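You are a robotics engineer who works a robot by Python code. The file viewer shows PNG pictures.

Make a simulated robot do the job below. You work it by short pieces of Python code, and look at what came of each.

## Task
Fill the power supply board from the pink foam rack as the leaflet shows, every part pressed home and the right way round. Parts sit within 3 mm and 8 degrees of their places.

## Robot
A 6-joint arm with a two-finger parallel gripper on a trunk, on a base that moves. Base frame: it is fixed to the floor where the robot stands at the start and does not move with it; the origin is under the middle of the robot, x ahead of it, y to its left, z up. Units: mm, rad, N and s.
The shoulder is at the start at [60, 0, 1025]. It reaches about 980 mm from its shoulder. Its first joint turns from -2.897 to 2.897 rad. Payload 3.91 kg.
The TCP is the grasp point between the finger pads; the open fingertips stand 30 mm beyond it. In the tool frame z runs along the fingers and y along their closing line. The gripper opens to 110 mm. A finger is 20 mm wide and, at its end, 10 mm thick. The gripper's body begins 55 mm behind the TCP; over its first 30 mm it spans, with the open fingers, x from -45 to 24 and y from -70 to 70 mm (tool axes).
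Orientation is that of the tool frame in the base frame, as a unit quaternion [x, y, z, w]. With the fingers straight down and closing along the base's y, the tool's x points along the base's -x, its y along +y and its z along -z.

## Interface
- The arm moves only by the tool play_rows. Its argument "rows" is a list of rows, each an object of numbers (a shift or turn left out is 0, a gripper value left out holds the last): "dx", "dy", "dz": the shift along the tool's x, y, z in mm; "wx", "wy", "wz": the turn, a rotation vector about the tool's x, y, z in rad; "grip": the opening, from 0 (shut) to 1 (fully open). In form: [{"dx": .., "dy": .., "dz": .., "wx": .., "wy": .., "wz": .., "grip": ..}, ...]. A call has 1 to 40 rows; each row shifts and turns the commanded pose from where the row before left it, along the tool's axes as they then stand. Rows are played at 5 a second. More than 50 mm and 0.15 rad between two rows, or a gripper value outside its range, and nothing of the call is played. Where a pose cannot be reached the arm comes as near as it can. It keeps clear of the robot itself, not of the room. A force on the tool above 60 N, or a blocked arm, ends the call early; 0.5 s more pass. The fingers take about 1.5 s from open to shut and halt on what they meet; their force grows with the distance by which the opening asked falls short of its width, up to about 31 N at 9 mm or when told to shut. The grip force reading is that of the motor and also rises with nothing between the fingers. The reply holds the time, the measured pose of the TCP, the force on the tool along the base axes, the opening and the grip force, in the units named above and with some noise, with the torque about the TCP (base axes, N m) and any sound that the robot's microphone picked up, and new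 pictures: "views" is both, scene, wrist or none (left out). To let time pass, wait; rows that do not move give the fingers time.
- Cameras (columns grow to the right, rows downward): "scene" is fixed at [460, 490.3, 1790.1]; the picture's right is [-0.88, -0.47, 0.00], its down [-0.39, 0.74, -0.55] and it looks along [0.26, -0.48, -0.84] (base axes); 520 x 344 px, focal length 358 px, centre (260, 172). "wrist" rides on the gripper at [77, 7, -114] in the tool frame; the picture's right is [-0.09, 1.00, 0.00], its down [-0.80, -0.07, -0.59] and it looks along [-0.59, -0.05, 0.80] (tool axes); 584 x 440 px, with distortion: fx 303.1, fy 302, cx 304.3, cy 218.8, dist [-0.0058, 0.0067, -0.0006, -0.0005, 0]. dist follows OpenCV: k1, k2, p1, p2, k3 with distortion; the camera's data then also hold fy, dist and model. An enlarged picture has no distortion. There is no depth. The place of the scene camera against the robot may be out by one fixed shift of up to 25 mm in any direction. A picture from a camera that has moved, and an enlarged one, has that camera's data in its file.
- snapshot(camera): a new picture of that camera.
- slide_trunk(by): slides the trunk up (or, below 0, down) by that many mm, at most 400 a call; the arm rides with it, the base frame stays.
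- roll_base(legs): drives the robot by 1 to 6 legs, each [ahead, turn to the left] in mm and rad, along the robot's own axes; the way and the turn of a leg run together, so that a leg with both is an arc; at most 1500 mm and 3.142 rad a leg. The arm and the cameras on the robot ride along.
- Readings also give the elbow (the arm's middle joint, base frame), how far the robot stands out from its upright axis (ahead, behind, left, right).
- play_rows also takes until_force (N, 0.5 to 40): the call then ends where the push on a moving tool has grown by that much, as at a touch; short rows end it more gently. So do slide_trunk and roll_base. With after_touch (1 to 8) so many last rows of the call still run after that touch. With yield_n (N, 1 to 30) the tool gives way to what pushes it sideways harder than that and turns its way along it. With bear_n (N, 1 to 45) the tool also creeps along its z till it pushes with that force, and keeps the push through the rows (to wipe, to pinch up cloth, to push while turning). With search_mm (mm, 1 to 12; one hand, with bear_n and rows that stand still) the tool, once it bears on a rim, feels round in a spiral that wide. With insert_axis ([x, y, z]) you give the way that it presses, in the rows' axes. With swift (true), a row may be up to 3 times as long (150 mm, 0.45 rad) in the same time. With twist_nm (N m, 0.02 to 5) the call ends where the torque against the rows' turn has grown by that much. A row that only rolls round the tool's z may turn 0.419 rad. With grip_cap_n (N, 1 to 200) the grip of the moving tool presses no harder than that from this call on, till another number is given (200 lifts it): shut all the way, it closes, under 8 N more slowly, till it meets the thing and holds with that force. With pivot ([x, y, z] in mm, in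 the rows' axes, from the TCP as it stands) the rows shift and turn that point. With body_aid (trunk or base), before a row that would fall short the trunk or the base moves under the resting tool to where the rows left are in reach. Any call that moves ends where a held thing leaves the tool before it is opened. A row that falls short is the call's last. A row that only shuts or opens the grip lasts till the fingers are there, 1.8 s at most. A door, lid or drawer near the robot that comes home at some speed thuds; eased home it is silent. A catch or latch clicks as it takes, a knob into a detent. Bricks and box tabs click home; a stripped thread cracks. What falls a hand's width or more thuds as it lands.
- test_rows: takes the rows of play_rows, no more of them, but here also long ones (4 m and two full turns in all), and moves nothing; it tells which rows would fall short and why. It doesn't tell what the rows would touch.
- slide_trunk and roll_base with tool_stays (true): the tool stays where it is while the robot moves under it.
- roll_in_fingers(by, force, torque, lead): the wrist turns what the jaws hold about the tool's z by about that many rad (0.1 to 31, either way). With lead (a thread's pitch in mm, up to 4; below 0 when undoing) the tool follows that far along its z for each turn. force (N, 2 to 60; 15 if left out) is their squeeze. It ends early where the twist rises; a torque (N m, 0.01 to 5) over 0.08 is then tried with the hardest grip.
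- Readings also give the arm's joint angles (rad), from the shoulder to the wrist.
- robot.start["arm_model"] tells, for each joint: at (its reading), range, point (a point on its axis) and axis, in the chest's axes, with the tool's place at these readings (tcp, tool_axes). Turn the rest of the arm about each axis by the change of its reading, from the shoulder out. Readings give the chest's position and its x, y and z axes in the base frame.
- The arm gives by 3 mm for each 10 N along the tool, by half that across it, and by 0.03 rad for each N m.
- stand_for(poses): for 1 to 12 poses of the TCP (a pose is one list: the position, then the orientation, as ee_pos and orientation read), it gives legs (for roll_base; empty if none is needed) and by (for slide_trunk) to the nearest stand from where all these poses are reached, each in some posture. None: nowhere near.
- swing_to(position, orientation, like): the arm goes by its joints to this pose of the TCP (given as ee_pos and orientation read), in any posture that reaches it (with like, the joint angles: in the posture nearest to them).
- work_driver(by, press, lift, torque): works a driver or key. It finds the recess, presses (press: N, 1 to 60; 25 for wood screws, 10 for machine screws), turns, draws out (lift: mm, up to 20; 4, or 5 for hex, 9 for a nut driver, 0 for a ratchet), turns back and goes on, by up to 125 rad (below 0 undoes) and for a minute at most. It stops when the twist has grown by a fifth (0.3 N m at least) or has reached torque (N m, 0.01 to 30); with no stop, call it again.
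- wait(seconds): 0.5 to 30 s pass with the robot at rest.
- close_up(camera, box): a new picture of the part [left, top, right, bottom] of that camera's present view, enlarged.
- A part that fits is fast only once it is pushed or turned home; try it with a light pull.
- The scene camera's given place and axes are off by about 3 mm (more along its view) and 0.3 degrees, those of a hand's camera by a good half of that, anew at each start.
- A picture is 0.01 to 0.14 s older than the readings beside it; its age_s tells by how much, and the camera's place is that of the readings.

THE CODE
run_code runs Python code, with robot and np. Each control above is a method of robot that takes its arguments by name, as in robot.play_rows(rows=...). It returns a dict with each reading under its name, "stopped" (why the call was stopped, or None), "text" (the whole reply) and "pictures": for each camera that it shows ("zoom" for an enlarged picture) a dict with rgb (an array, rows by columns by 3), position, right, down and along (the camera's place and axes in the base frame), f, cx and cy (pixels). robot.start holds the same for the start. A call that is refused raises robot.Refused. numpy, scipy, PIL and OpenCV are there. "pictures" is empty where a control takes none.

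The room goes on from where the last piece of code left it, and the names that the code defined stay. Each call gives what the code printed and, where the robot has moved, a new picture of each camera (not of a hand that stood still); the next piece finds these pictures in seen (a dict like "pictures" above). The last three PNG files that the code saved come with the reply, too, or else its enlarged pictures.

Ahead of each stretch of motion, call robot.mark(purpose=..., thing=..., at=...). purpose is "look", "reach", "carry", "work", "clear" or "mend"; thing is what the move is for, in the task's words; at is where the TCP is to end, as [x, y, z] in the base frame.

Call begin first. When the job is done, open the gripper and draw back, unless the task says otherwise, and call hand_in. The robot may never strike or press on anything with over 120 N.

Request:
begin()

```text
The code runs in /workdir/runs/start0.
time: 0.0
ee_pos: [340.2, 306.8, 1054.9]
orientation: [0.0, 1.0, 0.001, 0.0]
contact_force: [-0.3, -0.1, -0.1]
ft_torque: [-0.05, 0.0, -0.01]
opening: 109.9
finger_force: 0.0
joint angles: [-0.829, 0.105, 0.0, 2.009, 0.0, 1.026, 0.829]
elbow: [115.6, 60.6, 1416.1]
trunk travel left (down, up): [-450.0, 160.0]
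robot x, y, heading: [-3.5, 1.6, -0.001]
stands out: [398.0, 260.0, 377.0, 263.0]
chest position: [-1.0, 1.6, 1024.1]
chest axes: [[1.0, -0.0001, 0.0], [0.0001, 1.0, -0.0001], [0.0, 0.0001, 1.0]]
at 0 s; pictures: scene, wrist
```

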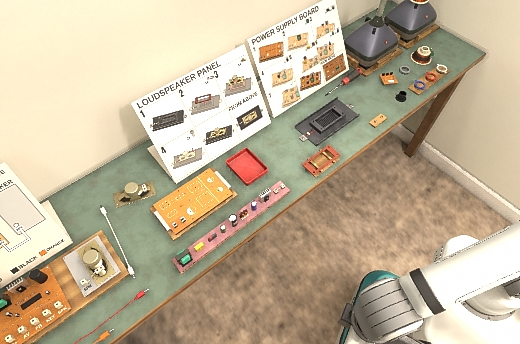

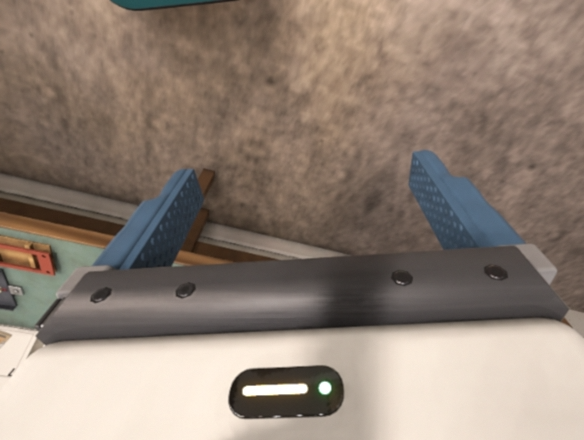

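```python
from PIL import Image
import json
def save(p,name,scale=1):
    im=Image.fromarray(np.asarray(p['rgb']).astype('uint8'))
    if scale!=1: im=im.resize((int(im.width*scale),int(im.height*scale)),Image.LANCZOS)
    im.save(name)
print(robot.start.keys())
for k,v in robot.start.items():
    if k!='pictures': print(k,v)
for k,v in robot.start['pictures'].items():
    print(k,{a:(b if a!='rgb' else b.shape) for a,b in v.items()})
z1=robot.close_up(camera='scene',box=[240,0,360,120])
z2=robot.close_up(camera='scene',box=[145,155,245,245])
z3=robot.close_up(camera='scene',box=[165,170,300,280])
for i,z in enumerate([z1,z2,z3]):
    p=z['pictures']['zoom']; print({a:(b if a!='rgb' else b.shape) for a,b in p.items()})
    save(p,f'z{i}.png')
```

```text
dict_keys(['stopped', 'text', 'time', 'ee_pos', 'orientation', 'contact_force', 'ft_torque', 'opening', 'finger_force', 'joint angles', 'elbow', 'trunk travel left (down, up)', 'robot x, y, heading', 'stands out', 'chest position', 'chest axes', 'pictures', 'arm_model'])
stopped None
text time: 0.0
ee_pos: [340.2, 306.8, 1054.9]
orientation: [0.0, 1.0, 0.001, 0.0]
contact_force: [-0.3, -0.1, -0.1]
ft_torque: [-0.05, 0.0, -0.01]
opening: 109.9
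finger_force: 0.0
joint angles: [-0.829, 0.105, 0.0, 2.009, 0.0, 1.026, 0.829]
elbow: [115.6, 60.6, 1416.1]
trunk travel left (down, up): [-450.0, 160.0]
robot x, y, heading: [-3.5, 1.6, -0.001]
stands out: [398.0, 260.0, 377.0, 263.0]
chest position: [-1.0, 1.6, 1024.1]
chest axes: [[1.0, -0.0001, 0.0], [0.0001, 1.0, -0.0001], [0.0, 0.0001, 1.0]]
time 0.0
ee_pos [340.2, 306.8, 1054.9]
orientation [0.0, 1.0, 0.001, 0.0]
contact_force [-0.3, -0.1, -0.1]
ft_torque [-0.05, 0.0, -0.01]
opening 109.9
finger_force 0.0
joint angles [-0.829, 0.105, 0.0, 2.009, 0.0, 1.026, 0.829]
elbow [115.6, 60.6, 1416.1]
trunk travel left (down, up) [-450.0, 160.0]
robot x, y, heading [-3.5, 1.6, -0.001]
stands out [398.0, 260.0, 377.0, 263.0]
chest position [-1.0, 1.6, 1024.1]
chest axes [[1.0, -0.0001, 0.0], [0.0001, 1.0, -0.0001], [0.0, 0.0001, 1.0]]
arm_model {'at': [-0.82886, 0.10507, 0.0, 2.00975, 0.0, 1.02678, 0.82886], 'range': [[-2.86234, 2.86234], [-1.46608, 2.05949], [0.0, 0.0], [0.03491, 2.56563], [-2.86234, 2.86234], [-2.00713, 2.00713], [-3.00197, 3.00197]], 'point': [[60.0, 0.0, -159.8], [60.0, -0.1, 0.2], [68.5, 9.2, 119.5], [113.7, 58.6, 394.0], [195.4, 147.7, 365.1], [340.8, 306.4, 234.8], [340.8, 306.4, 164.8]], 'axis': [[0.0, 0.0001, -1.0], [-0.7372, 0.6757, 0.0], [0.0, 0.0, 0.0], [-0.7372, 0.6757, 0.0], [0.5782, 0.6308, -0.5175], [-0.7372, 0.6757, 0.0], [0.0001, 0.0001, -1.0]], 'slides': [False, False, False, False, False, False, False], 'tcp': [340.9, 306.4, 29.8], 'tool_axes': [[-1.0, -0.0001, -0.0001], [-0.0001, 1.0, 0.0001], [0.0001, 0.0001, -1.0]]}
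scene {'position': array([ 460. ,  490.3, 1790.1]), 'right': array([-0.8837, -0.468 ,  0.    ]), 'down': array([-0.3912,  0.7388, -0.5487]), 'along': array([ 0.2568, -0.4849, -0.836 ]), 'f': 357.8, 'cx': 260.0, 'cy': 172.0, 'age_s': 0.017, 'rgb': (344, 520, 3)}
wrist {'position': array([ 264.4,  312.9, 1169.1]), 'right': array([ 0.0898,  0.9959, -0.001 ]), 'down': array([ 0.7997, -0.0716,  0.5962]), 'along': array([ 0.5937, -0.0543, -0.8029]), 'f': 303.1, 'cx': 304.3, 'cy': 218.8, 'fy': 302.0, 'dist': array([-0.0058,  0.0067, -0.0006, -0.0005,  0.    ]), 'model': 'radial', 'age_s': 0.027, 'rgb': (440, 584, 3)}
{'position': array([ 460. ,  490.3, 1790.1]), 'right': array([-0.8837, -0.468 ,  0.    ]), 'down': array([-0.3912,  0.7388, -0.5487]), 'along': array([ 0.2568, -0.4849, -0.836 ]), 'f': 1025.7, 'cx': 145.3, 'cy': 493.1, 'age_s': 0.017, 'rgb': (344, 520, 3)}
{'position': array([ 460. ,  490.3, 1790.1]), 'right': array([-0.8837, -0.468 ,  0.    ]), 'down': array([-0.3912,  0.7388, -0.5487]), 'along': array([ 0.2568, -0.4849, -0.836 ]), 'f': 1367.6, 'cx': 508.4, 'cy': 65.0, 'age_s': 0.017, 'rgb': (344, 520, 3)}
{'position': array([ 460. ,  490.3, 1790.1]), 'right': array([-0.8837, -0.468 ,  0.    ]), 'down': array([-0.3912,  0.7388, -0.5487]), 'along': array([ 0.2568, -0.4849, -0.836 ]), 'f': 1118.9, 'cx': 346.0, 'cy': 6.3, 'age_s': 0.017, 'rgb': (344, 520, 3)}
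at 0 s; pictures: z0.png, z1.png, z2.png
```

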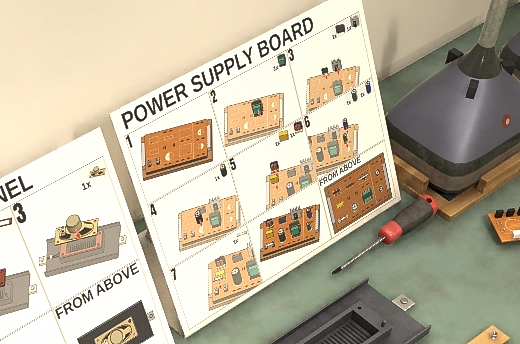

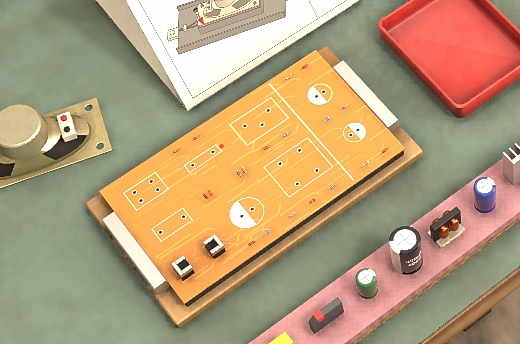

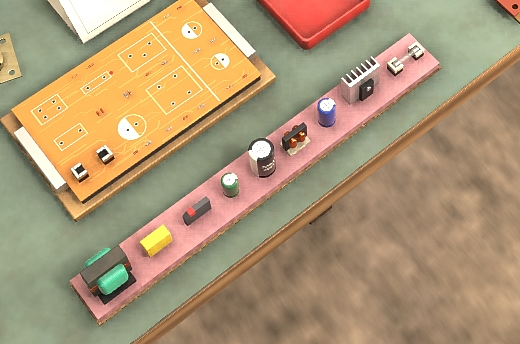

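```python
def zoom(cam,box,name=None,scale=2):
    p=robot.close_up(camera=cam,box=[float(b) for b in box])['pictures']['zoom']
    if name: save(p,name,scale)
    return p
a=zoom('scene',[248,25,318,71],'a.png')
b=zoom('scene',[290,10,360,56],'b.png')
c=zoom('scene',[260,65,335,115],'c.png')
```

```text
at 0 s; pictures: a.png, b.png, c.png
```

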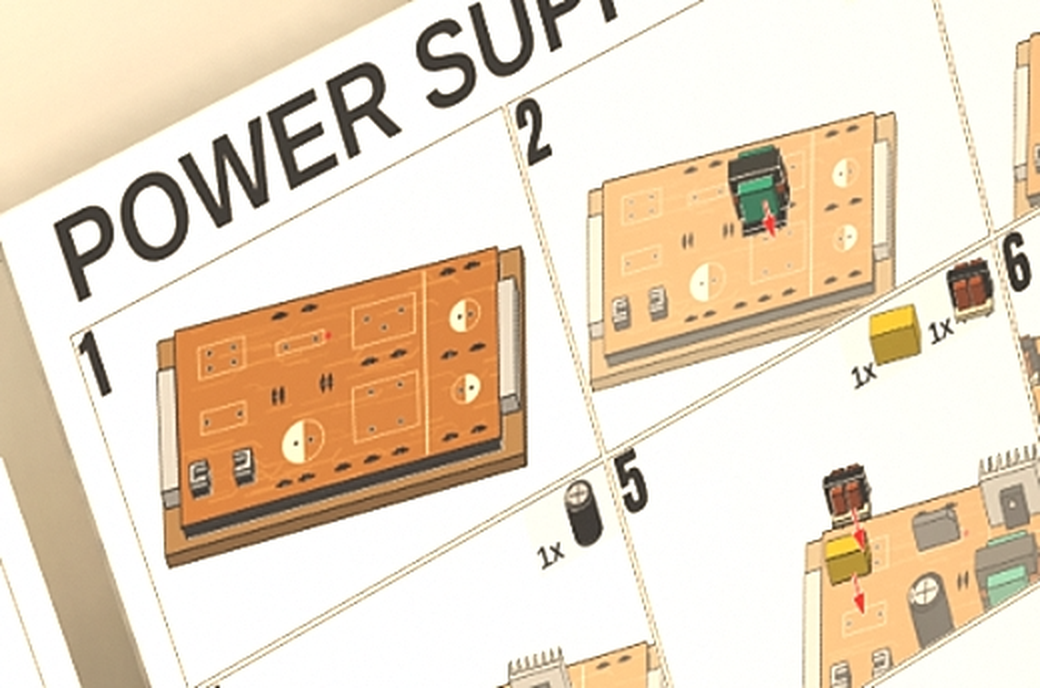

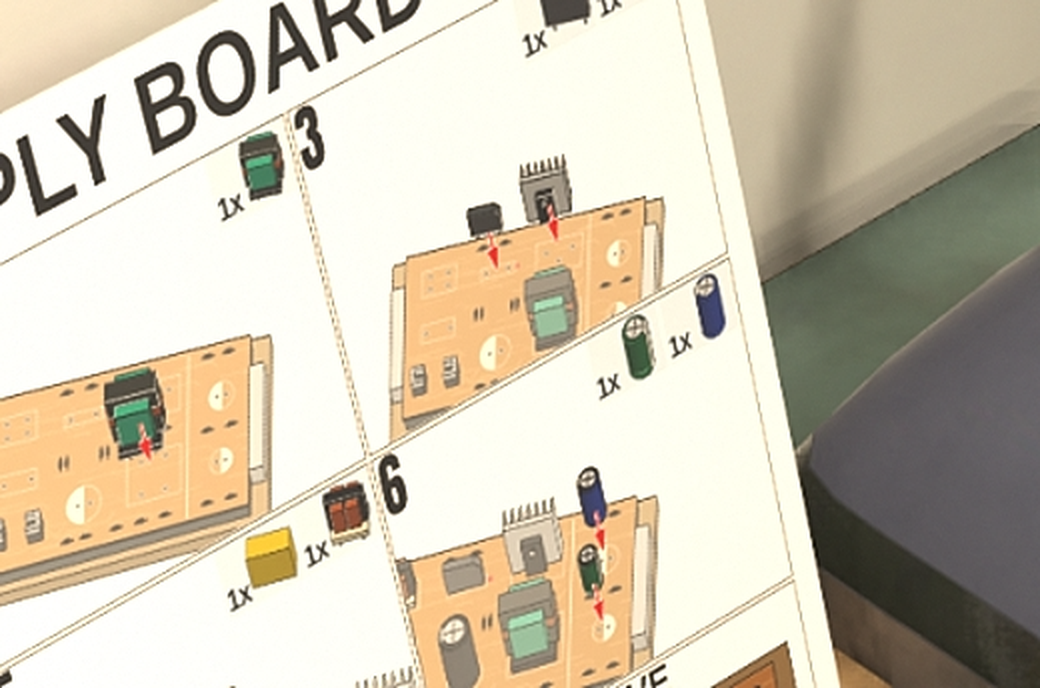

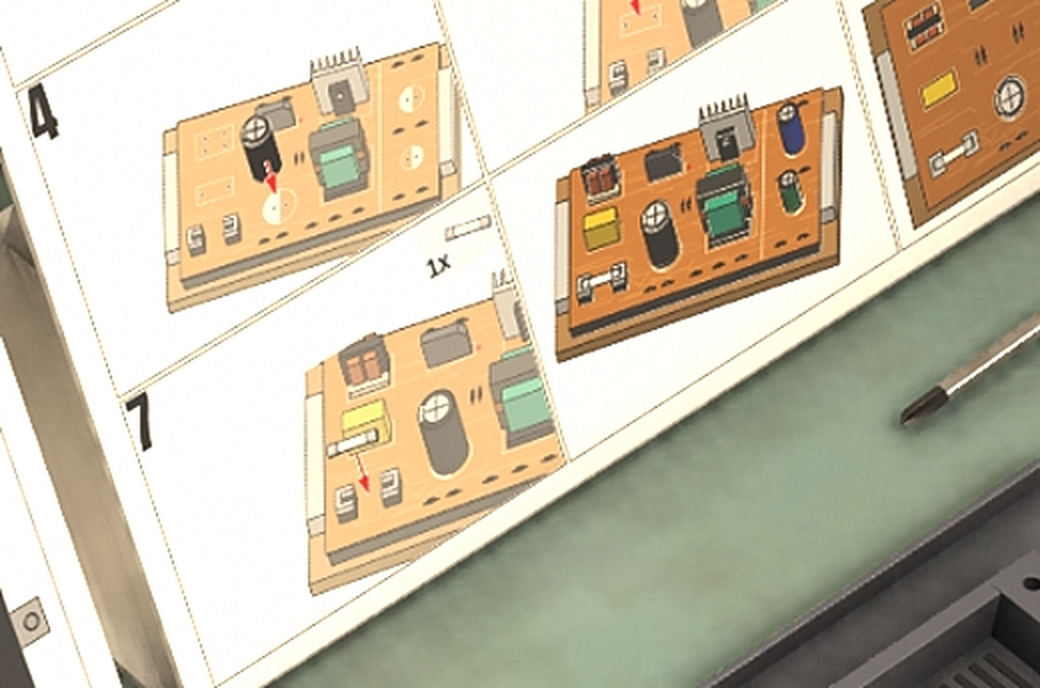

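```python
a=zoom('scene',[296,45,356,85],'a.png')
b=zoom('scene',[150,165,240,240],'b.png')
c=zoom('scene',[272,45,332,85],'c.png')
```

```text
at 0 s; pictures: a.png, b.png, c.png
```

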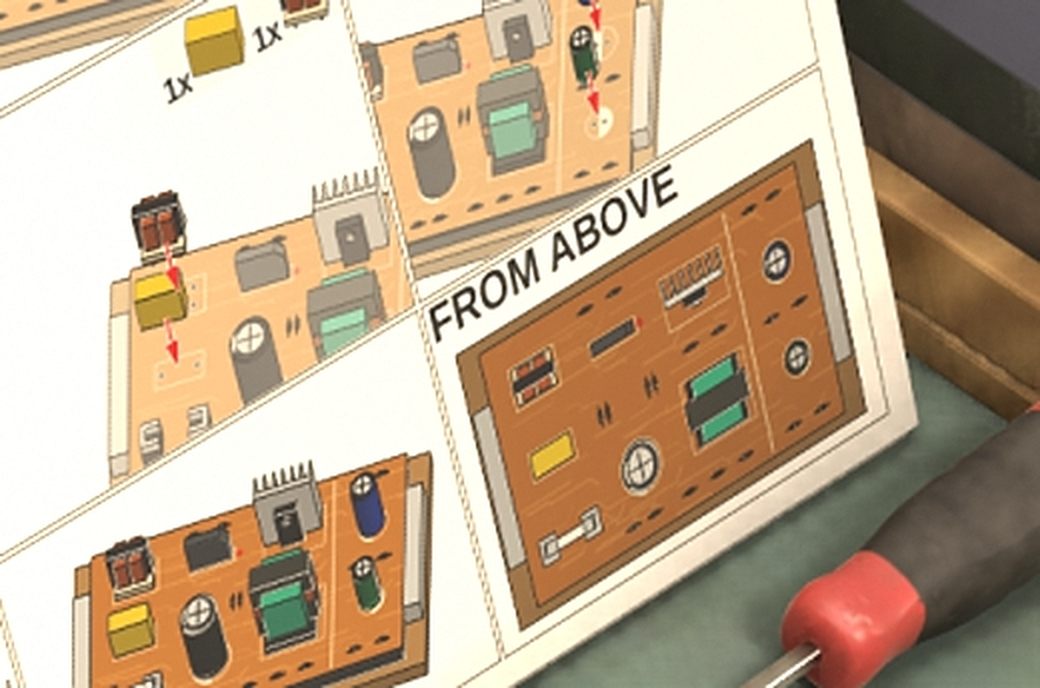

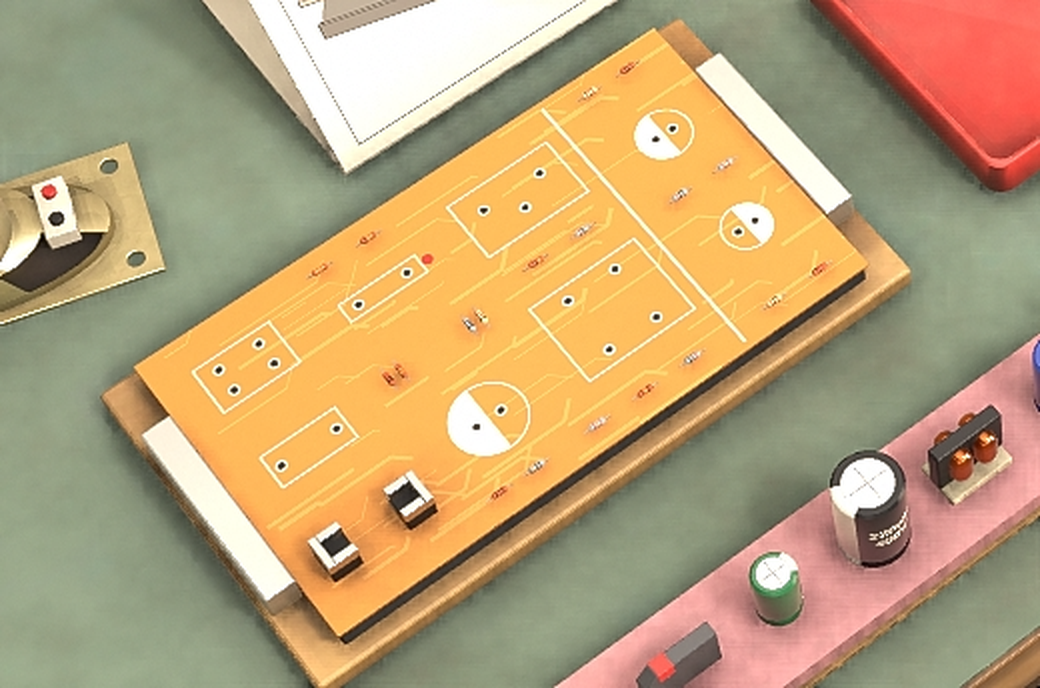

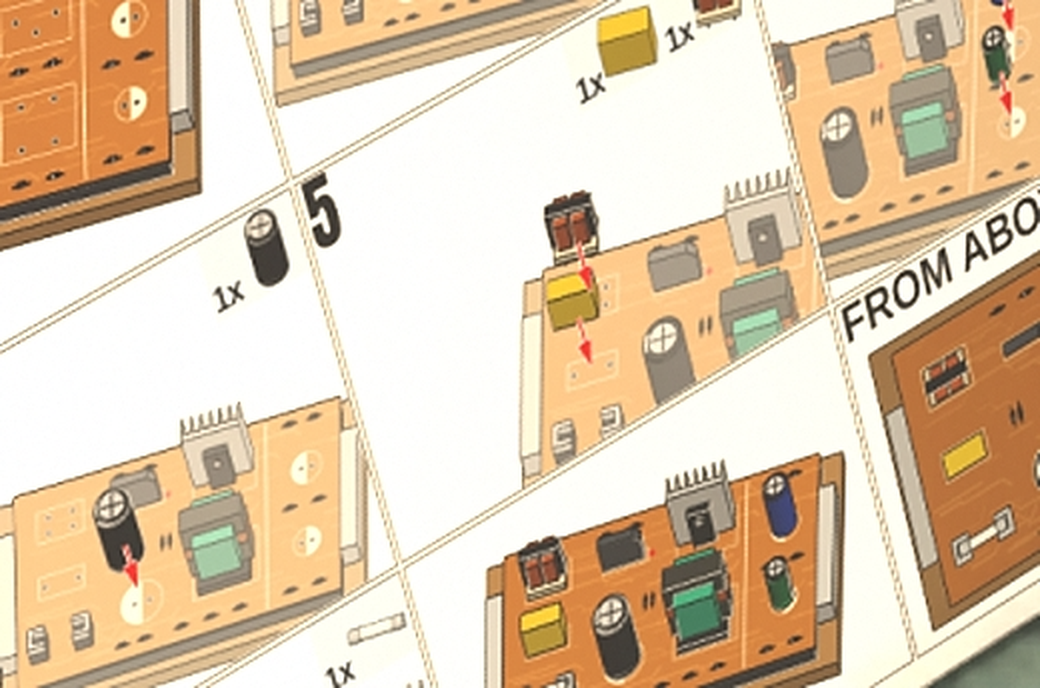

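```python
a=zoom('scene',[168,232,228,272],'a.png')
b=zoom('scene',[208,202,268,242],'b.png')
c=zoom('scene',[240,177,300,217],'c.png')
```

```text
at 0 s; pictures: a.png, b.png, c.png
```

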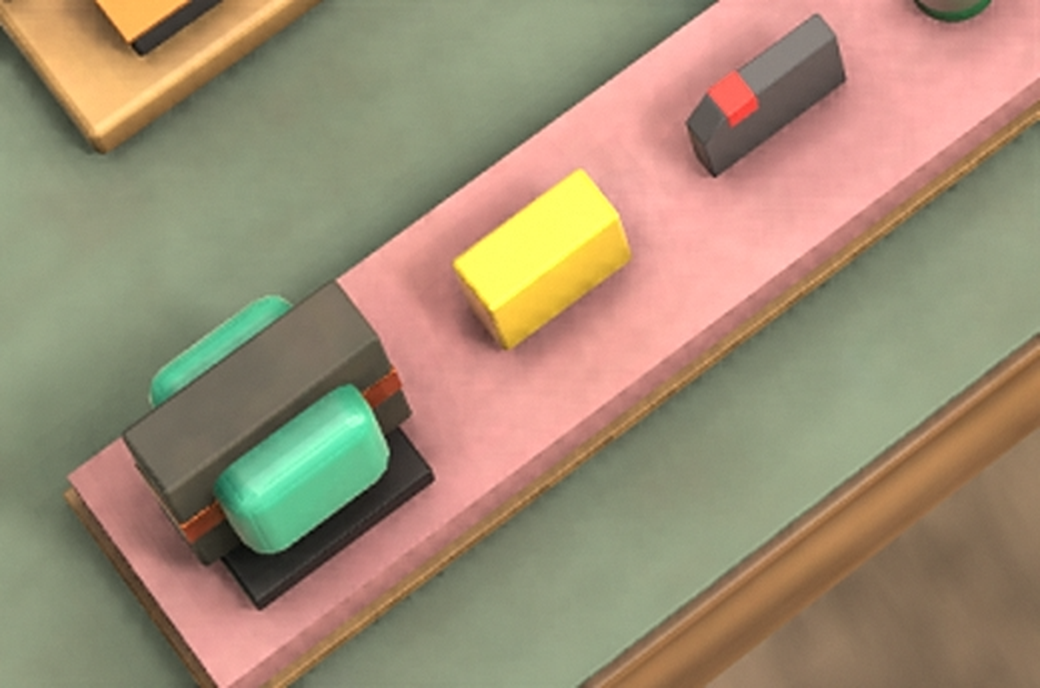

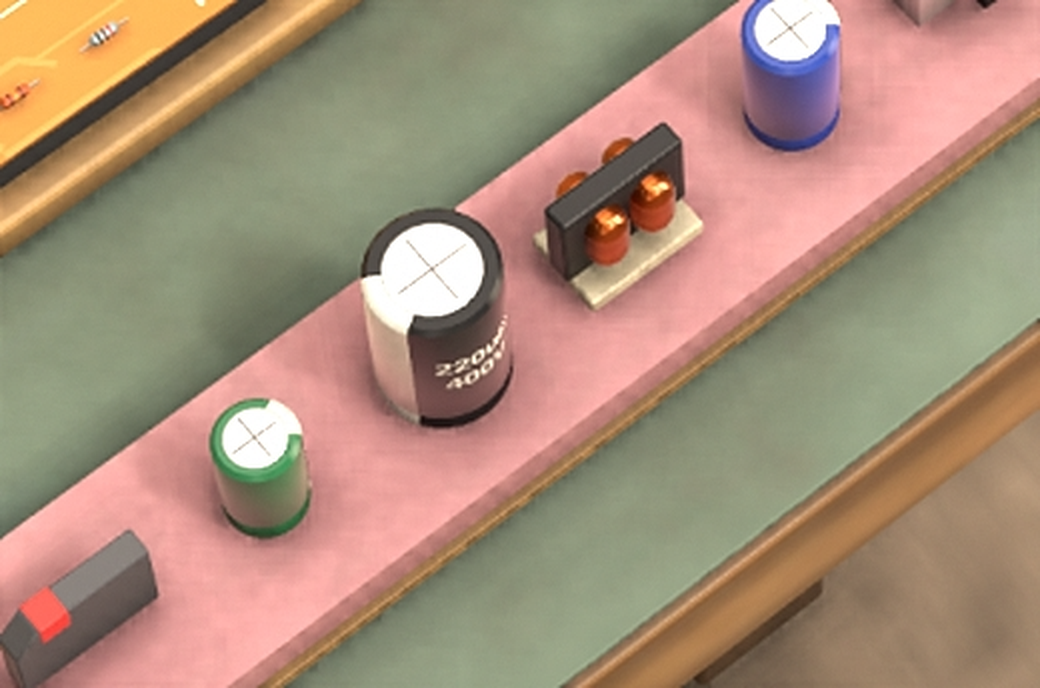

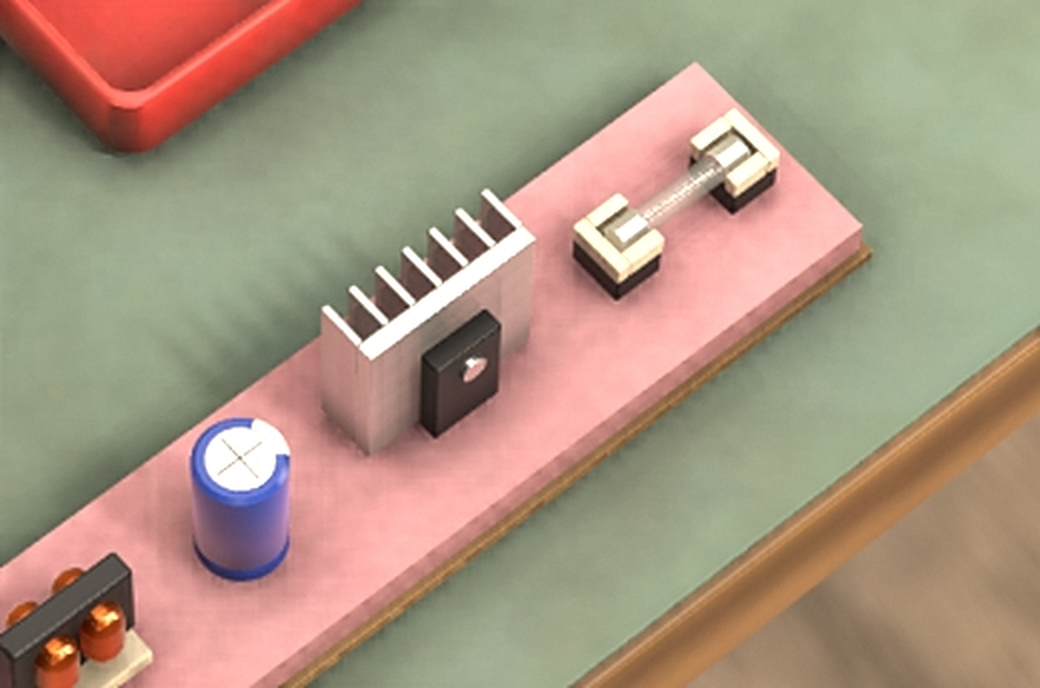

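```python
import cv2
from scipy.spatial.transform import Rotation as Rot
np.set_printoptions(precision=2,suppress=True,linewidth=150)
def ray(p,u,v):
    f=p['f']; fy=p.get('fy',f)
    if 'dist' in p and p['dist'] is not None:
        K=np.array([[f,0,p['cx']],[0,fy,p['cy']],[0,0,1.]])
        x,y=cv2.undistortPoints(np.array([[[u,v]]],float),K,np.array(p['dist'],float))[0,0]
    else:
        x=(u-p['cx'])/f; y=(v-p['cy'])/fy
    d=np.array(p['along'])+x*np.array(p['right'])+y*np.array(p['down'])
    return np.array(p['position'],float),d/np.linalg.norm(d)
def onz(p,u,v,z):
    o,d=ray(p,u,v); return o+d*(z-o[2])/d[2]
def proj(p,X):
    X=np.atleast_2d(np.array(X,float))-p['position']
    x=X@p['right'];y=X@p['down'];z=X@p['along']
    x=x/z;y=y/z
    if 'dist' in p and p['dist'] is not None:
        k1,k2,p1,p2,k3=p['dist']; r2=x*x+y*y; s=1+k1*r2+k2*r2*r2+k3*r2**3
        x,y=x*s+2*p1*x*y+p2*(r2+2*x*x), y*s+p1*(r2+2*y*y)+2*p2*x*y
    return np.c_[p['cx']+p['f']*x,p['cy']+p.get('fy',p['f'])*y]
def tri(rays):
    A=np.zeros((3,3));b=np.zeros(3)
    for o,d in rays:
        M=np.eye(3)-np.outer(d,d);A+=M;b+=M@o
    X=np.linalg.solve(A,b)
    return X,[float(np.linalg.norm(np.cross(X-o,d))) for o,d in rays]
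S0=robot.start['pictures']['scene'];W0=robot.start['pictures']['wrist']
a=zoom('wrist',[0,200,140,380],'a.png')
b=zoom('scene',[285,100,385,180],'b.png')
for z in (750,800,850):
    print(z,[onz(S0,u,v,z) for u,v in [(195,203),(182,262),(281,188),(300,60),(322,160)]])
```

```text
750 [array([911.39,  94.91, 750.  ]), array([834.86, 279.89, 750.  ]), array([686.55, -89.05, 750.  ]), array([ 899.16, -713.02,  750.  ]), array([ 608.58, -261.25,  750.  ])]
800 [array([889.69, 113.92, 800.  ]), array([816.84, 290.01, 800.  ]), array([675.66, -61.2 , 800.  ]), array([ 878.05, -655.17,  800.  ]), array([ 601.43, -225.12,  800.  ])]
850 [array([867.99, 132.93, 850.  ]), array([798.82, 300.12, 850.  ]), array([664.77, -33.35, 850.  ]), array([ 856.94, -597.33,  850.  ]), array([ 594.29, -188.99,  850.  ])]
at 0 s; pictures: a.png, b.png
```

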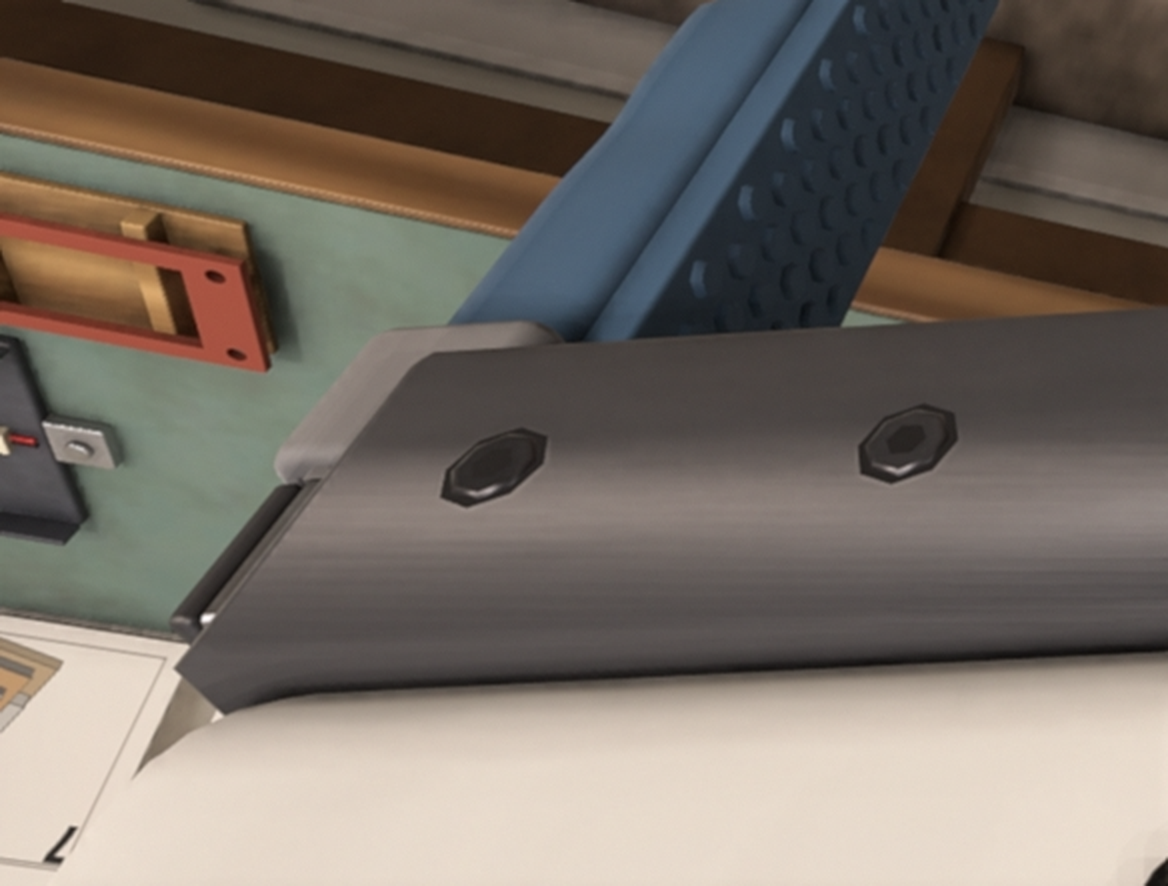

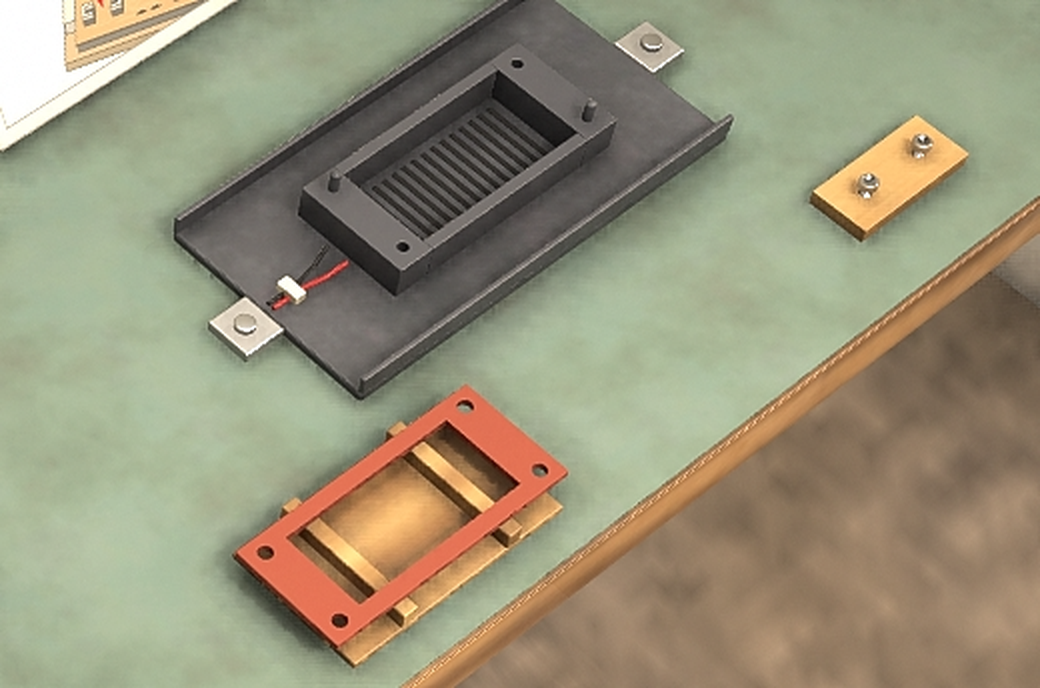

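```python
def R2(p,u,v,s=2): return ray(p,(u+0.5)/s-0.5,(v+0.5)/s-0.5)
for w,s in [((214,275),(340,620)),((236,353),(265,552)),((81,447),(245,323))]:
    print(tri([R2(a,*w),R2(b,*s)]))
print(a['rgb'].shape)
```

```text
(array([ 609.63, -196.95,  761.38]), [3.949635677572536, 3.949635677572312])
(array([ 649.57, -212.69,  762.08]), [3.8876636293514895, 3.887663629351429])
(array([ 707.59, -325.13,  752.19]), [3.9335928050402194, 3.933592805040045])
(443, 584, 3)
at 0 s; pictures: none, as the robot has not moved
```

```python
SB=zoom('scene',[150,165,240,240])
SR1=zoom('scene',[168,232,228,272]);SR2=zoom('scene',[208,202,268,242]);SR3=zoom('scene',[240,177,300,217])
def Z2(p,u,v,z,s=2): return onz(p,(u+0.5)/s-0.5,(v+0.5)/s-0.5,z)
holes_px=dict(ch1=(218,370),ch2=(258,343),ch3=(274,363),ch4=(234,390),y1=(281,465),y2=(336,429),r1=(358,304),r2=(406,272),
 h1=(484,210),h2=(539,173),h3=(525,207),t1=(567,300),t2=(615,269),t3=(656,317),t4=(609,349),C1=(476,426),C2=(500,410),b1=(655,139),b2=(673,128),g1=(738,231),g2=(755,220),
 c1=(135,368),c2=(655,29),c3=(866,266),c4=(342,635))
for k,(u,v) in holes_px.items(): print(k,Z2(SB,u,v,770))
print('rack',Z2(SR1,70,475,765),Z2(SR1,222,686,765),Z2(SR3,695,62,765),Z2(SR3,862,226,765))
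print('edge',Z2(SR1,583,686,750),Z2(SR3,283,686,750),Z2(SR3,1038,140+190,750))
def ortho(p,z,x0,x1,y0,y1,res):
    # picture: up = +x, left = +y
    xs=np.arange(x1,x0,-res);ys=np.arange(y1,y0,-res)
    X,Y=np.meshgrid(xs,ys,indexing='ij')
    uv=proj(p,np.c_[X.ravel(),Y.ravel(),np.full(X.size,z)]).astype('float32')
    return cv2.remap(np.asarray(p['rgb']).astype('uint8'),uv[:,0].reshape(X.shape),uv[:,1].reshape(X.shape),cv2.INTER_CUBIC)
Image.fromarray(ortho(S0,750,300,1200,-800,700,1.5)).save('o.png')
```

```text
ch1 [991.74 159.06 770.  ]
ch2 [985.73 143.75 770.  ]
ch3 [976.04 147.61 770.  ]
ch4 [982.07 162.84 770.  ]
y1 [950.43 178.89 770.  ]
y2 [941.76 158.67 770.  ]
r1 [963.7  114.34 770.  ]
r2 [956.12  95.57 770.  ]
h1 [945.96  61.08 770.  ]
h2 [937.06  38.66 770.  ]
h3 [933.57  53.09 770.  ]
t1 [899.06  78.27 770.  ]
t2 [890.86  59.62 770.  ]
t3 [867.46  69.31 770.  ]
t4 [875.19  87.91 770.  ]
C1 [899.54 135.   770.  ]
C2 [895.66 125.92 770.  ]
b1 [907.58   6.54 770.  ]
b2 [904.29  -0.58 770.  ]
g1 [860.27  25.64 770.  ]
g2 [857.26  18.84 770.  ]
c1 [1017.92  172.03  770.  ]
c2 [933.61 -34.61 770.  ]
c3 [812.26  16.59 770.  ]
c4 [895.28 220.78 770.  ]
rack [860.25 290.96 765.  ] [816.11 309.03 765.  ] [ 698.62 -105.51  765.  ] [653.75 -87.13 765.  ]
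edge [766.81 277.51 750.  ] [709.64  45.08 750.  ] [616.52 -90.43 750.  ]
at 0 s; pictures: o.png
```

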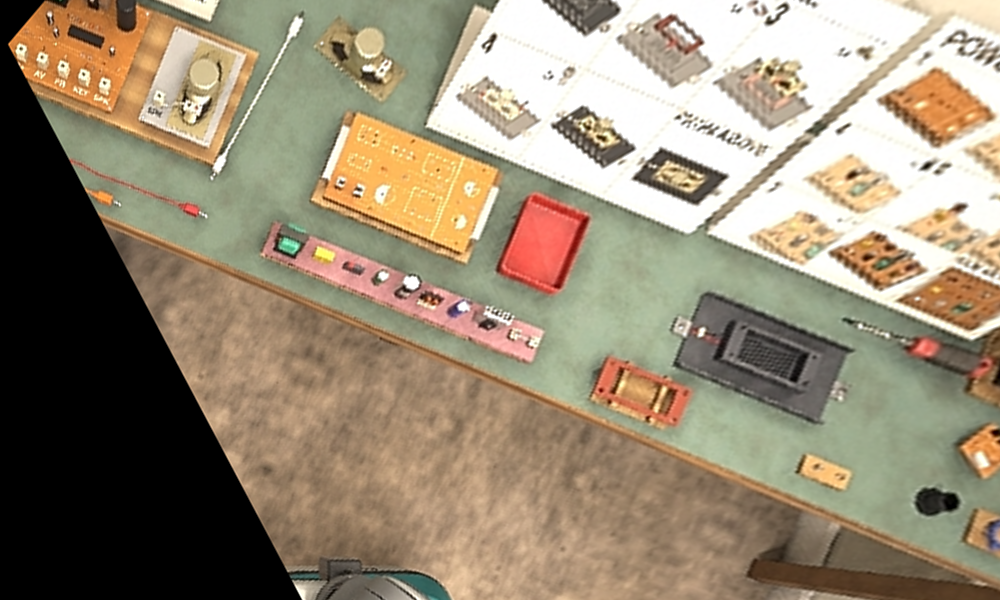

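```python
r=robot.snapshot(camera='wrist')
print(r.keys()); print(r['text'])
P=[]
for i in range(8):
    r=robot.snapshot(camera='wrist'); p=r['pictures']['wrist']
    P.append(np.r_[p['position'],p['right']*1000,p['along']*1000])
print(np.array(P))
# leaflet
p=zoom('scene',[120,30,290,190],'a.png')
q=zoom('scene',[330,230,520,344],'b.png')
z=zoom('scene',[300,62,330,82]); 
c=zoom('scene',[292,58,327,108],'c.png')
```

```text
dict_keys(['stopped', 'text', 'taken', 'pictures'])
taken
[[ 264.4  312.9 1169.1   89.8  995.9   -1.   593.7  -54.3 -802.9]
 [ 264.4  312.9 1169.1   89.8  995.9   -1.   593.7  -54.3 -802.9]
 [ 264.4  312.9 1169.1   89.8  995.9   -1.   593.7  -54.3 -802.9]
 [ 264.4  312.9 1169.1   89.8  995.9   -1.   593.7  -54.3 -802.9]
 [ 264.4  312.9 1169.1   89.8  995.9   -1.   593.7  -54.3 -802.9]
 [ 264.4  312.9 1169.1   89.8  995.9   -1.   593.7  -54.3 -802.9]
 [ 264.4  312.9 1169.1   89.8  995.9   -1.   593.7  -54.3 -802.9]
 [ 264.4  312.9 1169.1   89.8  995.9   -1.   593.7  -54.3 -802.9]]
at 0 s; pictures: a.png, b.png, c.png
```

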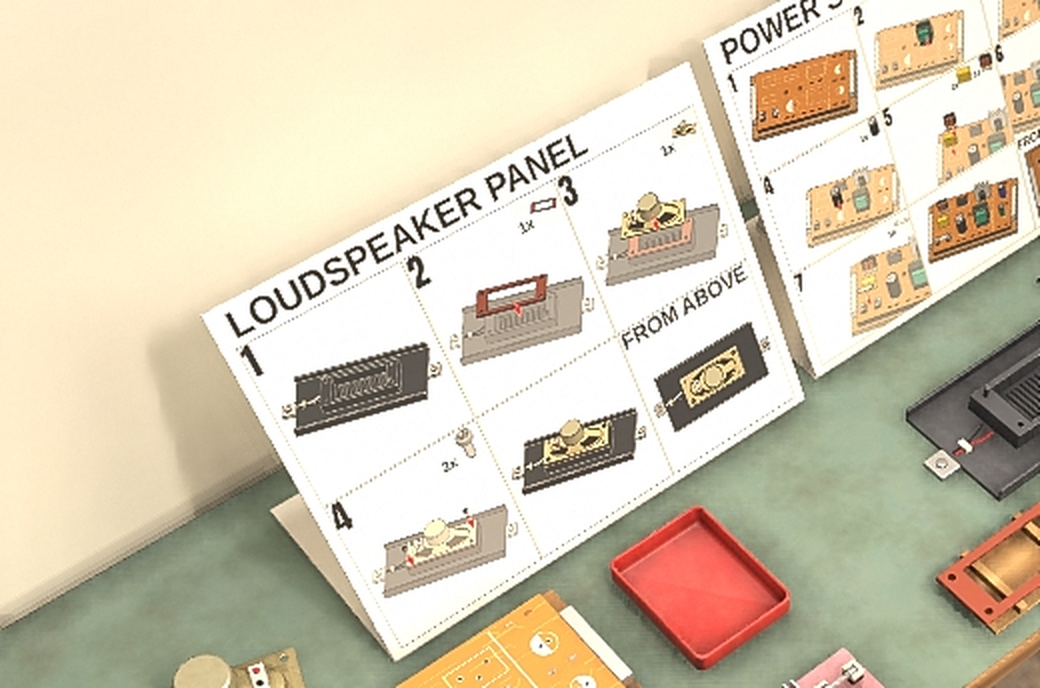

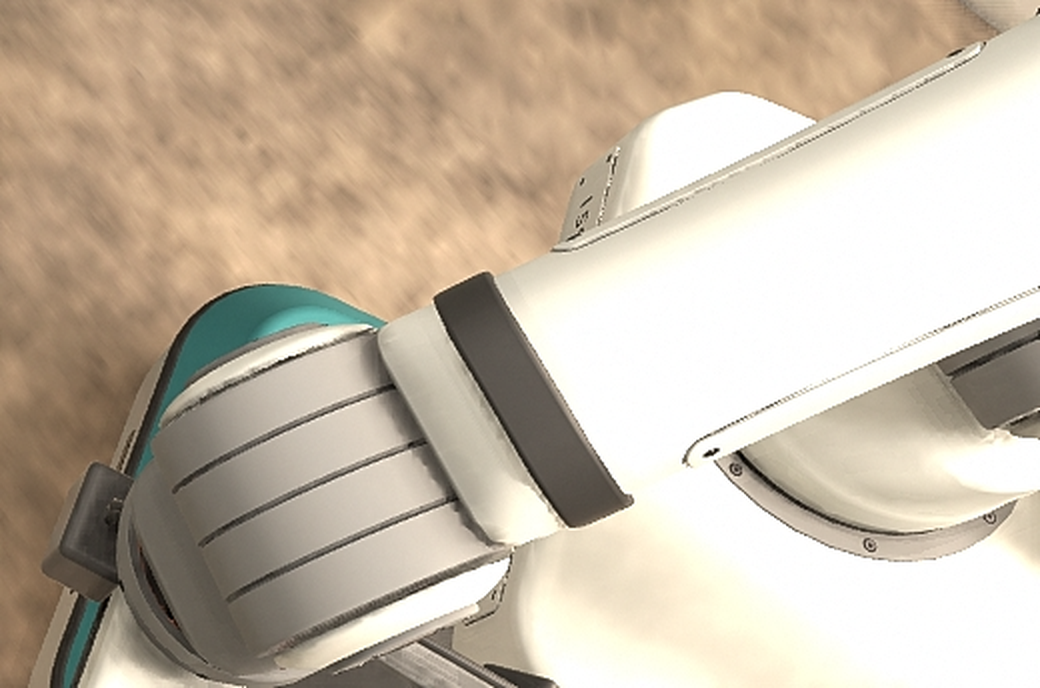

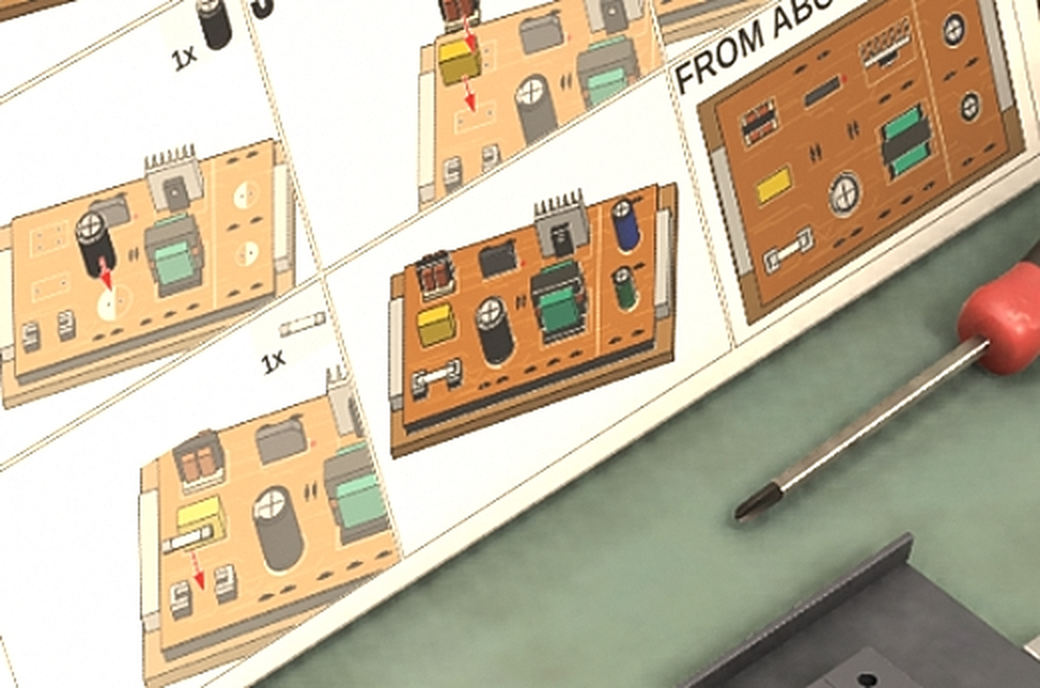

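```python
ang=np.arctan2(*(Z2(SB,135,368,770)-Z2(SB,655,29,770))[:2])
d=Z2(SB,655,29,770)-Z2(SB,135,368,770)+Z2(SB,866,266,770)-Z2(SB,342,635,770); d/=np.linalg.norm(d)
Uv=d.copy(); Vv=np.array([-d[1],d[0],0]); print(Uv,Vv,np.degrees(np.arctan2(Vv[1],Vv[0])))
def toB(X): X=np.array(X,float); return np.stack([X@Uv,X@Vv,X[...,2]],-1)
def frB(u,v,z): return u*Uv+v*Vv+np.array([0,0,z])
BL=toB(Z2(p,396,660,750));BR=toB(Z2(p,805,400,750));print(BL,BR)
for z in range(900,1060,20): print(toB(Z2(p,202,316,z)),toB(Z2(p,690,63,z)))
for k,(u,v) in holes_px.items(): print(k,toB(Z2(SB,u,v,770)))
print('clips',toB(Z2(SB,333,543,780)),toB(Z2(SB,408,493,780)))
for n,pp,u,v,z in [('T',SR1,255,395,800),('Y',SR1,540,240,783),('R',SR1,765,70,783),('G',SR2,257,437,788),('C',SR2,433,268,798),('Ch',SR2,614,174,790),('B',SR3,240,457,793),('H',SR3,445,292,800),('F',SR3,680,188,778)]:
    print(n,toB(Z2(pp,u,v,z)),Z2(pp,u,v,z))
print('leg',toB(onz(S0,251,238,0)),toB(onz(S0,410,155,0)))
```

```text
[-0.38 -0.93  0.  ] [ 0.93 -0.38  0.  ] -22.162261147844212
[-438.35  912.49  750.  ] [-12.6  909.14 750.  ]
[-410.07 1185.26  900.  ] [  81.15 1181.83  900.  ]
[-414.96 1164.05  920.  ] [  65.22 1160.69  920.  ]
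[-419.85 1142.83  940.  ] [  49.3  1139.55  940.  ]
[-424.74 1121.62  960.  ] [  33.37 1118.41  960.  ]
[-429.63 1100.4   980.  ] [  17.45 1097.28  980.  ]
[-434.51 1079.18 1000.  ] [   1.52 1076.14 1000.  ]
[-439.4  1057.97 1020.  ] [ -14.4 1055.  1020. ]
[-444.29 1036.75 1040.  ] [ -30.33 1033.86 1040.  ]
ch1 [-521.42  858.47  770.  ]
ch2 [-504.97  858.68  770.  ]
ch3 [-504.9   848.25  770.  ]
ch4 [-521.28  848.09  770.  ]
y1 [-524.21  812.73  770.  ]
y2 [-502.21  812.33  770.  ]
r1 [-469.43  849.37  770.  ]
r2 [-449.19  849.43  770.  ]
h1 [-413.41  853.03  770.  ]
h2 [-389.29  853.25  770.  ]
h3 [-401.34  844.57  770.  ]
t1 [-411.65  803.11  770.  ]
t2 [-391.27  802.55  770.  ]
t3 [-391.42  777.22  770.  ]
t4 [-411.57  777.37  770.  ]
C1 [-464.36  782.16  770.  ]
C2 [-454.48  781.98  770.  ]
b1 [-348.43  838.06  770.  ]
b2 [-340.58  837.7   770.  ]
g1 [-348.26  787.04  770.  ]
g2 [-340.84  786.81  770.  ]
c1 [-543.31  877.82  770.  ]
c2 [-320.14  877.69  770.  ]
c3 [-321.78  745.99  770.  ]
c4 [-542.2   745.85  770.  ]
clips [-527.35  771.05  780.  ] [-497.82  770.48  780.  ]
T [-564.02  663.63  800.  ] [827.36 272.01 800.  ]
Y [-509.98  662.73  783.  ] [806.15 222.3  783.  ]
R [-461.87  663.36  783.  ] [788.58 177.5  783.  ]
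G [-421.77  663.79  788.  ] [773.85 140.21 788.  ]
C [-380.27  665.7   798.  ] [759.97 101.05 798.  ]
Ch [-341.69  663.    790.  ] [742.91  66.34 790.  ]
B [-299.09  664.49  793.  ] [728.22  26.32 793.  ]
H [-250.41  663.85  800.  ] [709.27 -18.51 800.  ]
F [-192.76  661.81  778.  ] [685.63 -71.14 778.  ]
leg [-180.8   849.69    0.  ] [917.67 643.56   0.  ]
at 0 s; pictures: none, as the robot has not moved
```

```python
def Rtool(yaw_deg):
    # tool x direction given as angle in the bench frame (0=+U, 90=+V, -90 = toward the robot)
    a=np.radians(yaw_deg); x=np.cos(a)*Uv+np.sin(a)*Vv; z=np.array([0,0,-1.]); y=np.cross(z,x)
    return np.c_[x,y,z]
poses=[]
for u,v,z,yw in [(-564,664,815,-90),(-513,853,815,0),(-513,853,815,180),(-513,853,900,0),(-193,662,805,0),(-193,662,805,180),(-345,838,815,180),(-460,849,805,0)]:
    poses.append(list(frB(u,v,z))+list(Rot.from_matrix(Rtool(yw)).as_quat()))
print(robot.stand_for(poses=[[float(x) for x in q] for q in poses])['text'])
robot.mark(purpose='reach',thing='transformer',at=[620,307,1055])
r=robot.roll_base(legs=[[280,0]])
print(r['text'])
```

```text
legs: [[0.0, 0.464], [335.4, 0.0], [0.0, -0.464]]
by: 0.0
time: 2.2
ee_pos: [618.2, 306.8, 1054.7]
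orientation: [0.0, 1.0, 0.001, -0.001]
contact_force: [0.6, 0.0, 0.0]
ft_torque: [0.0, 0.0, 0.0]
opening: 109.9
finger_force: 0.0
joint angles: [-0.829, 0.105, 0.0, 2.009, 0.0, 1.028, 0.829]
elbow: [388.8, 62.5, 1417.6]
trunk travel left (down, up): [-450.0, 160.0]
robot x, y, heading: [278.1, -0.4, -0.002]
stands out: [399.0, 260.0, 377.0, 263.0]
chest position: [276.7, 0.0, 1024.7]
chest axes: [[1.0, -0.0005, -0.0004], [0.0005, 1.0, 0.0], [0.0004, 0.0, 1.0]]
at 2 s; pictures: scene, wrist
```

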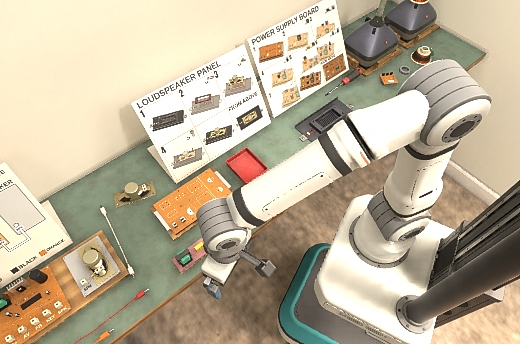

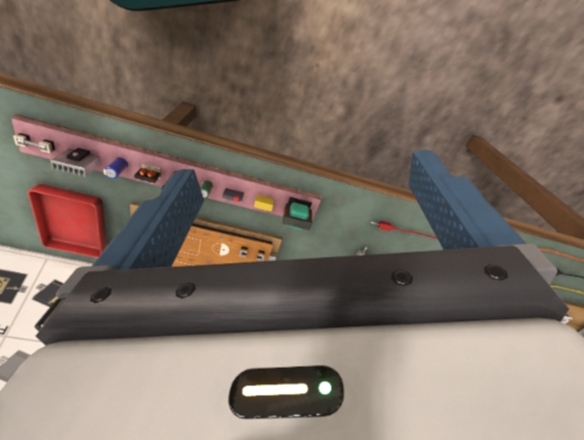

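```python
LOG=[]
def logr(r,tag=''):
    LOG.append((tag,{k:v for k,v in r.items() if k not in('pictures','text')}))
logr(r,'base')
W1=seen['wrist']; print({k:v for k,v in W1.items() if k!='rgb'})
V1a=zoom('wrist',[200,165,320,265],'a.png')
V1b=zoom('wrist',[5,110,175,200],'b.png')
print({k:v for k,v in V1a.items() if k!='rgb'})
print(robot.stand_for(poses=[[float(x) for x in q] for q in poses])['text'])
```

```text
{'position': array([ 541.5,  314.2, 1168.7]), 'right': array([ 0.09,  1.  , -0.  ]), 'down': array([ 0.8 , -0.07,  0.59]), 'along': array([ 0.59, -0.05, -0.81]), 'f': 303.1, 'cx': 304.3, 'cy': 218.8, 'fy': 302.0, 'dist': array([-0.01,  0.01, -0.  , -0.  ,  0.  ]), 'model': 'radial', 'age_s': 0.039}
{'position': array([ 541.5,  314.2, 1168.7]), 'right': array([ 0.09,  1.  , -0.  ]), 'down': array([ 0.8 , -0.07,  0.59]), 'along': array([ 0.59, -0.05, -0.81]), 'f': 1336.7, 'cx': 487.3, 'cy': 238.1, 'age_s': 0.039}
legs: [[0.0, 0.785], [106.1, 0.0], [0.0, -0.785]]
by: 0.0
at 2 s; pictures: scene, wrist, a.png, b.png
```

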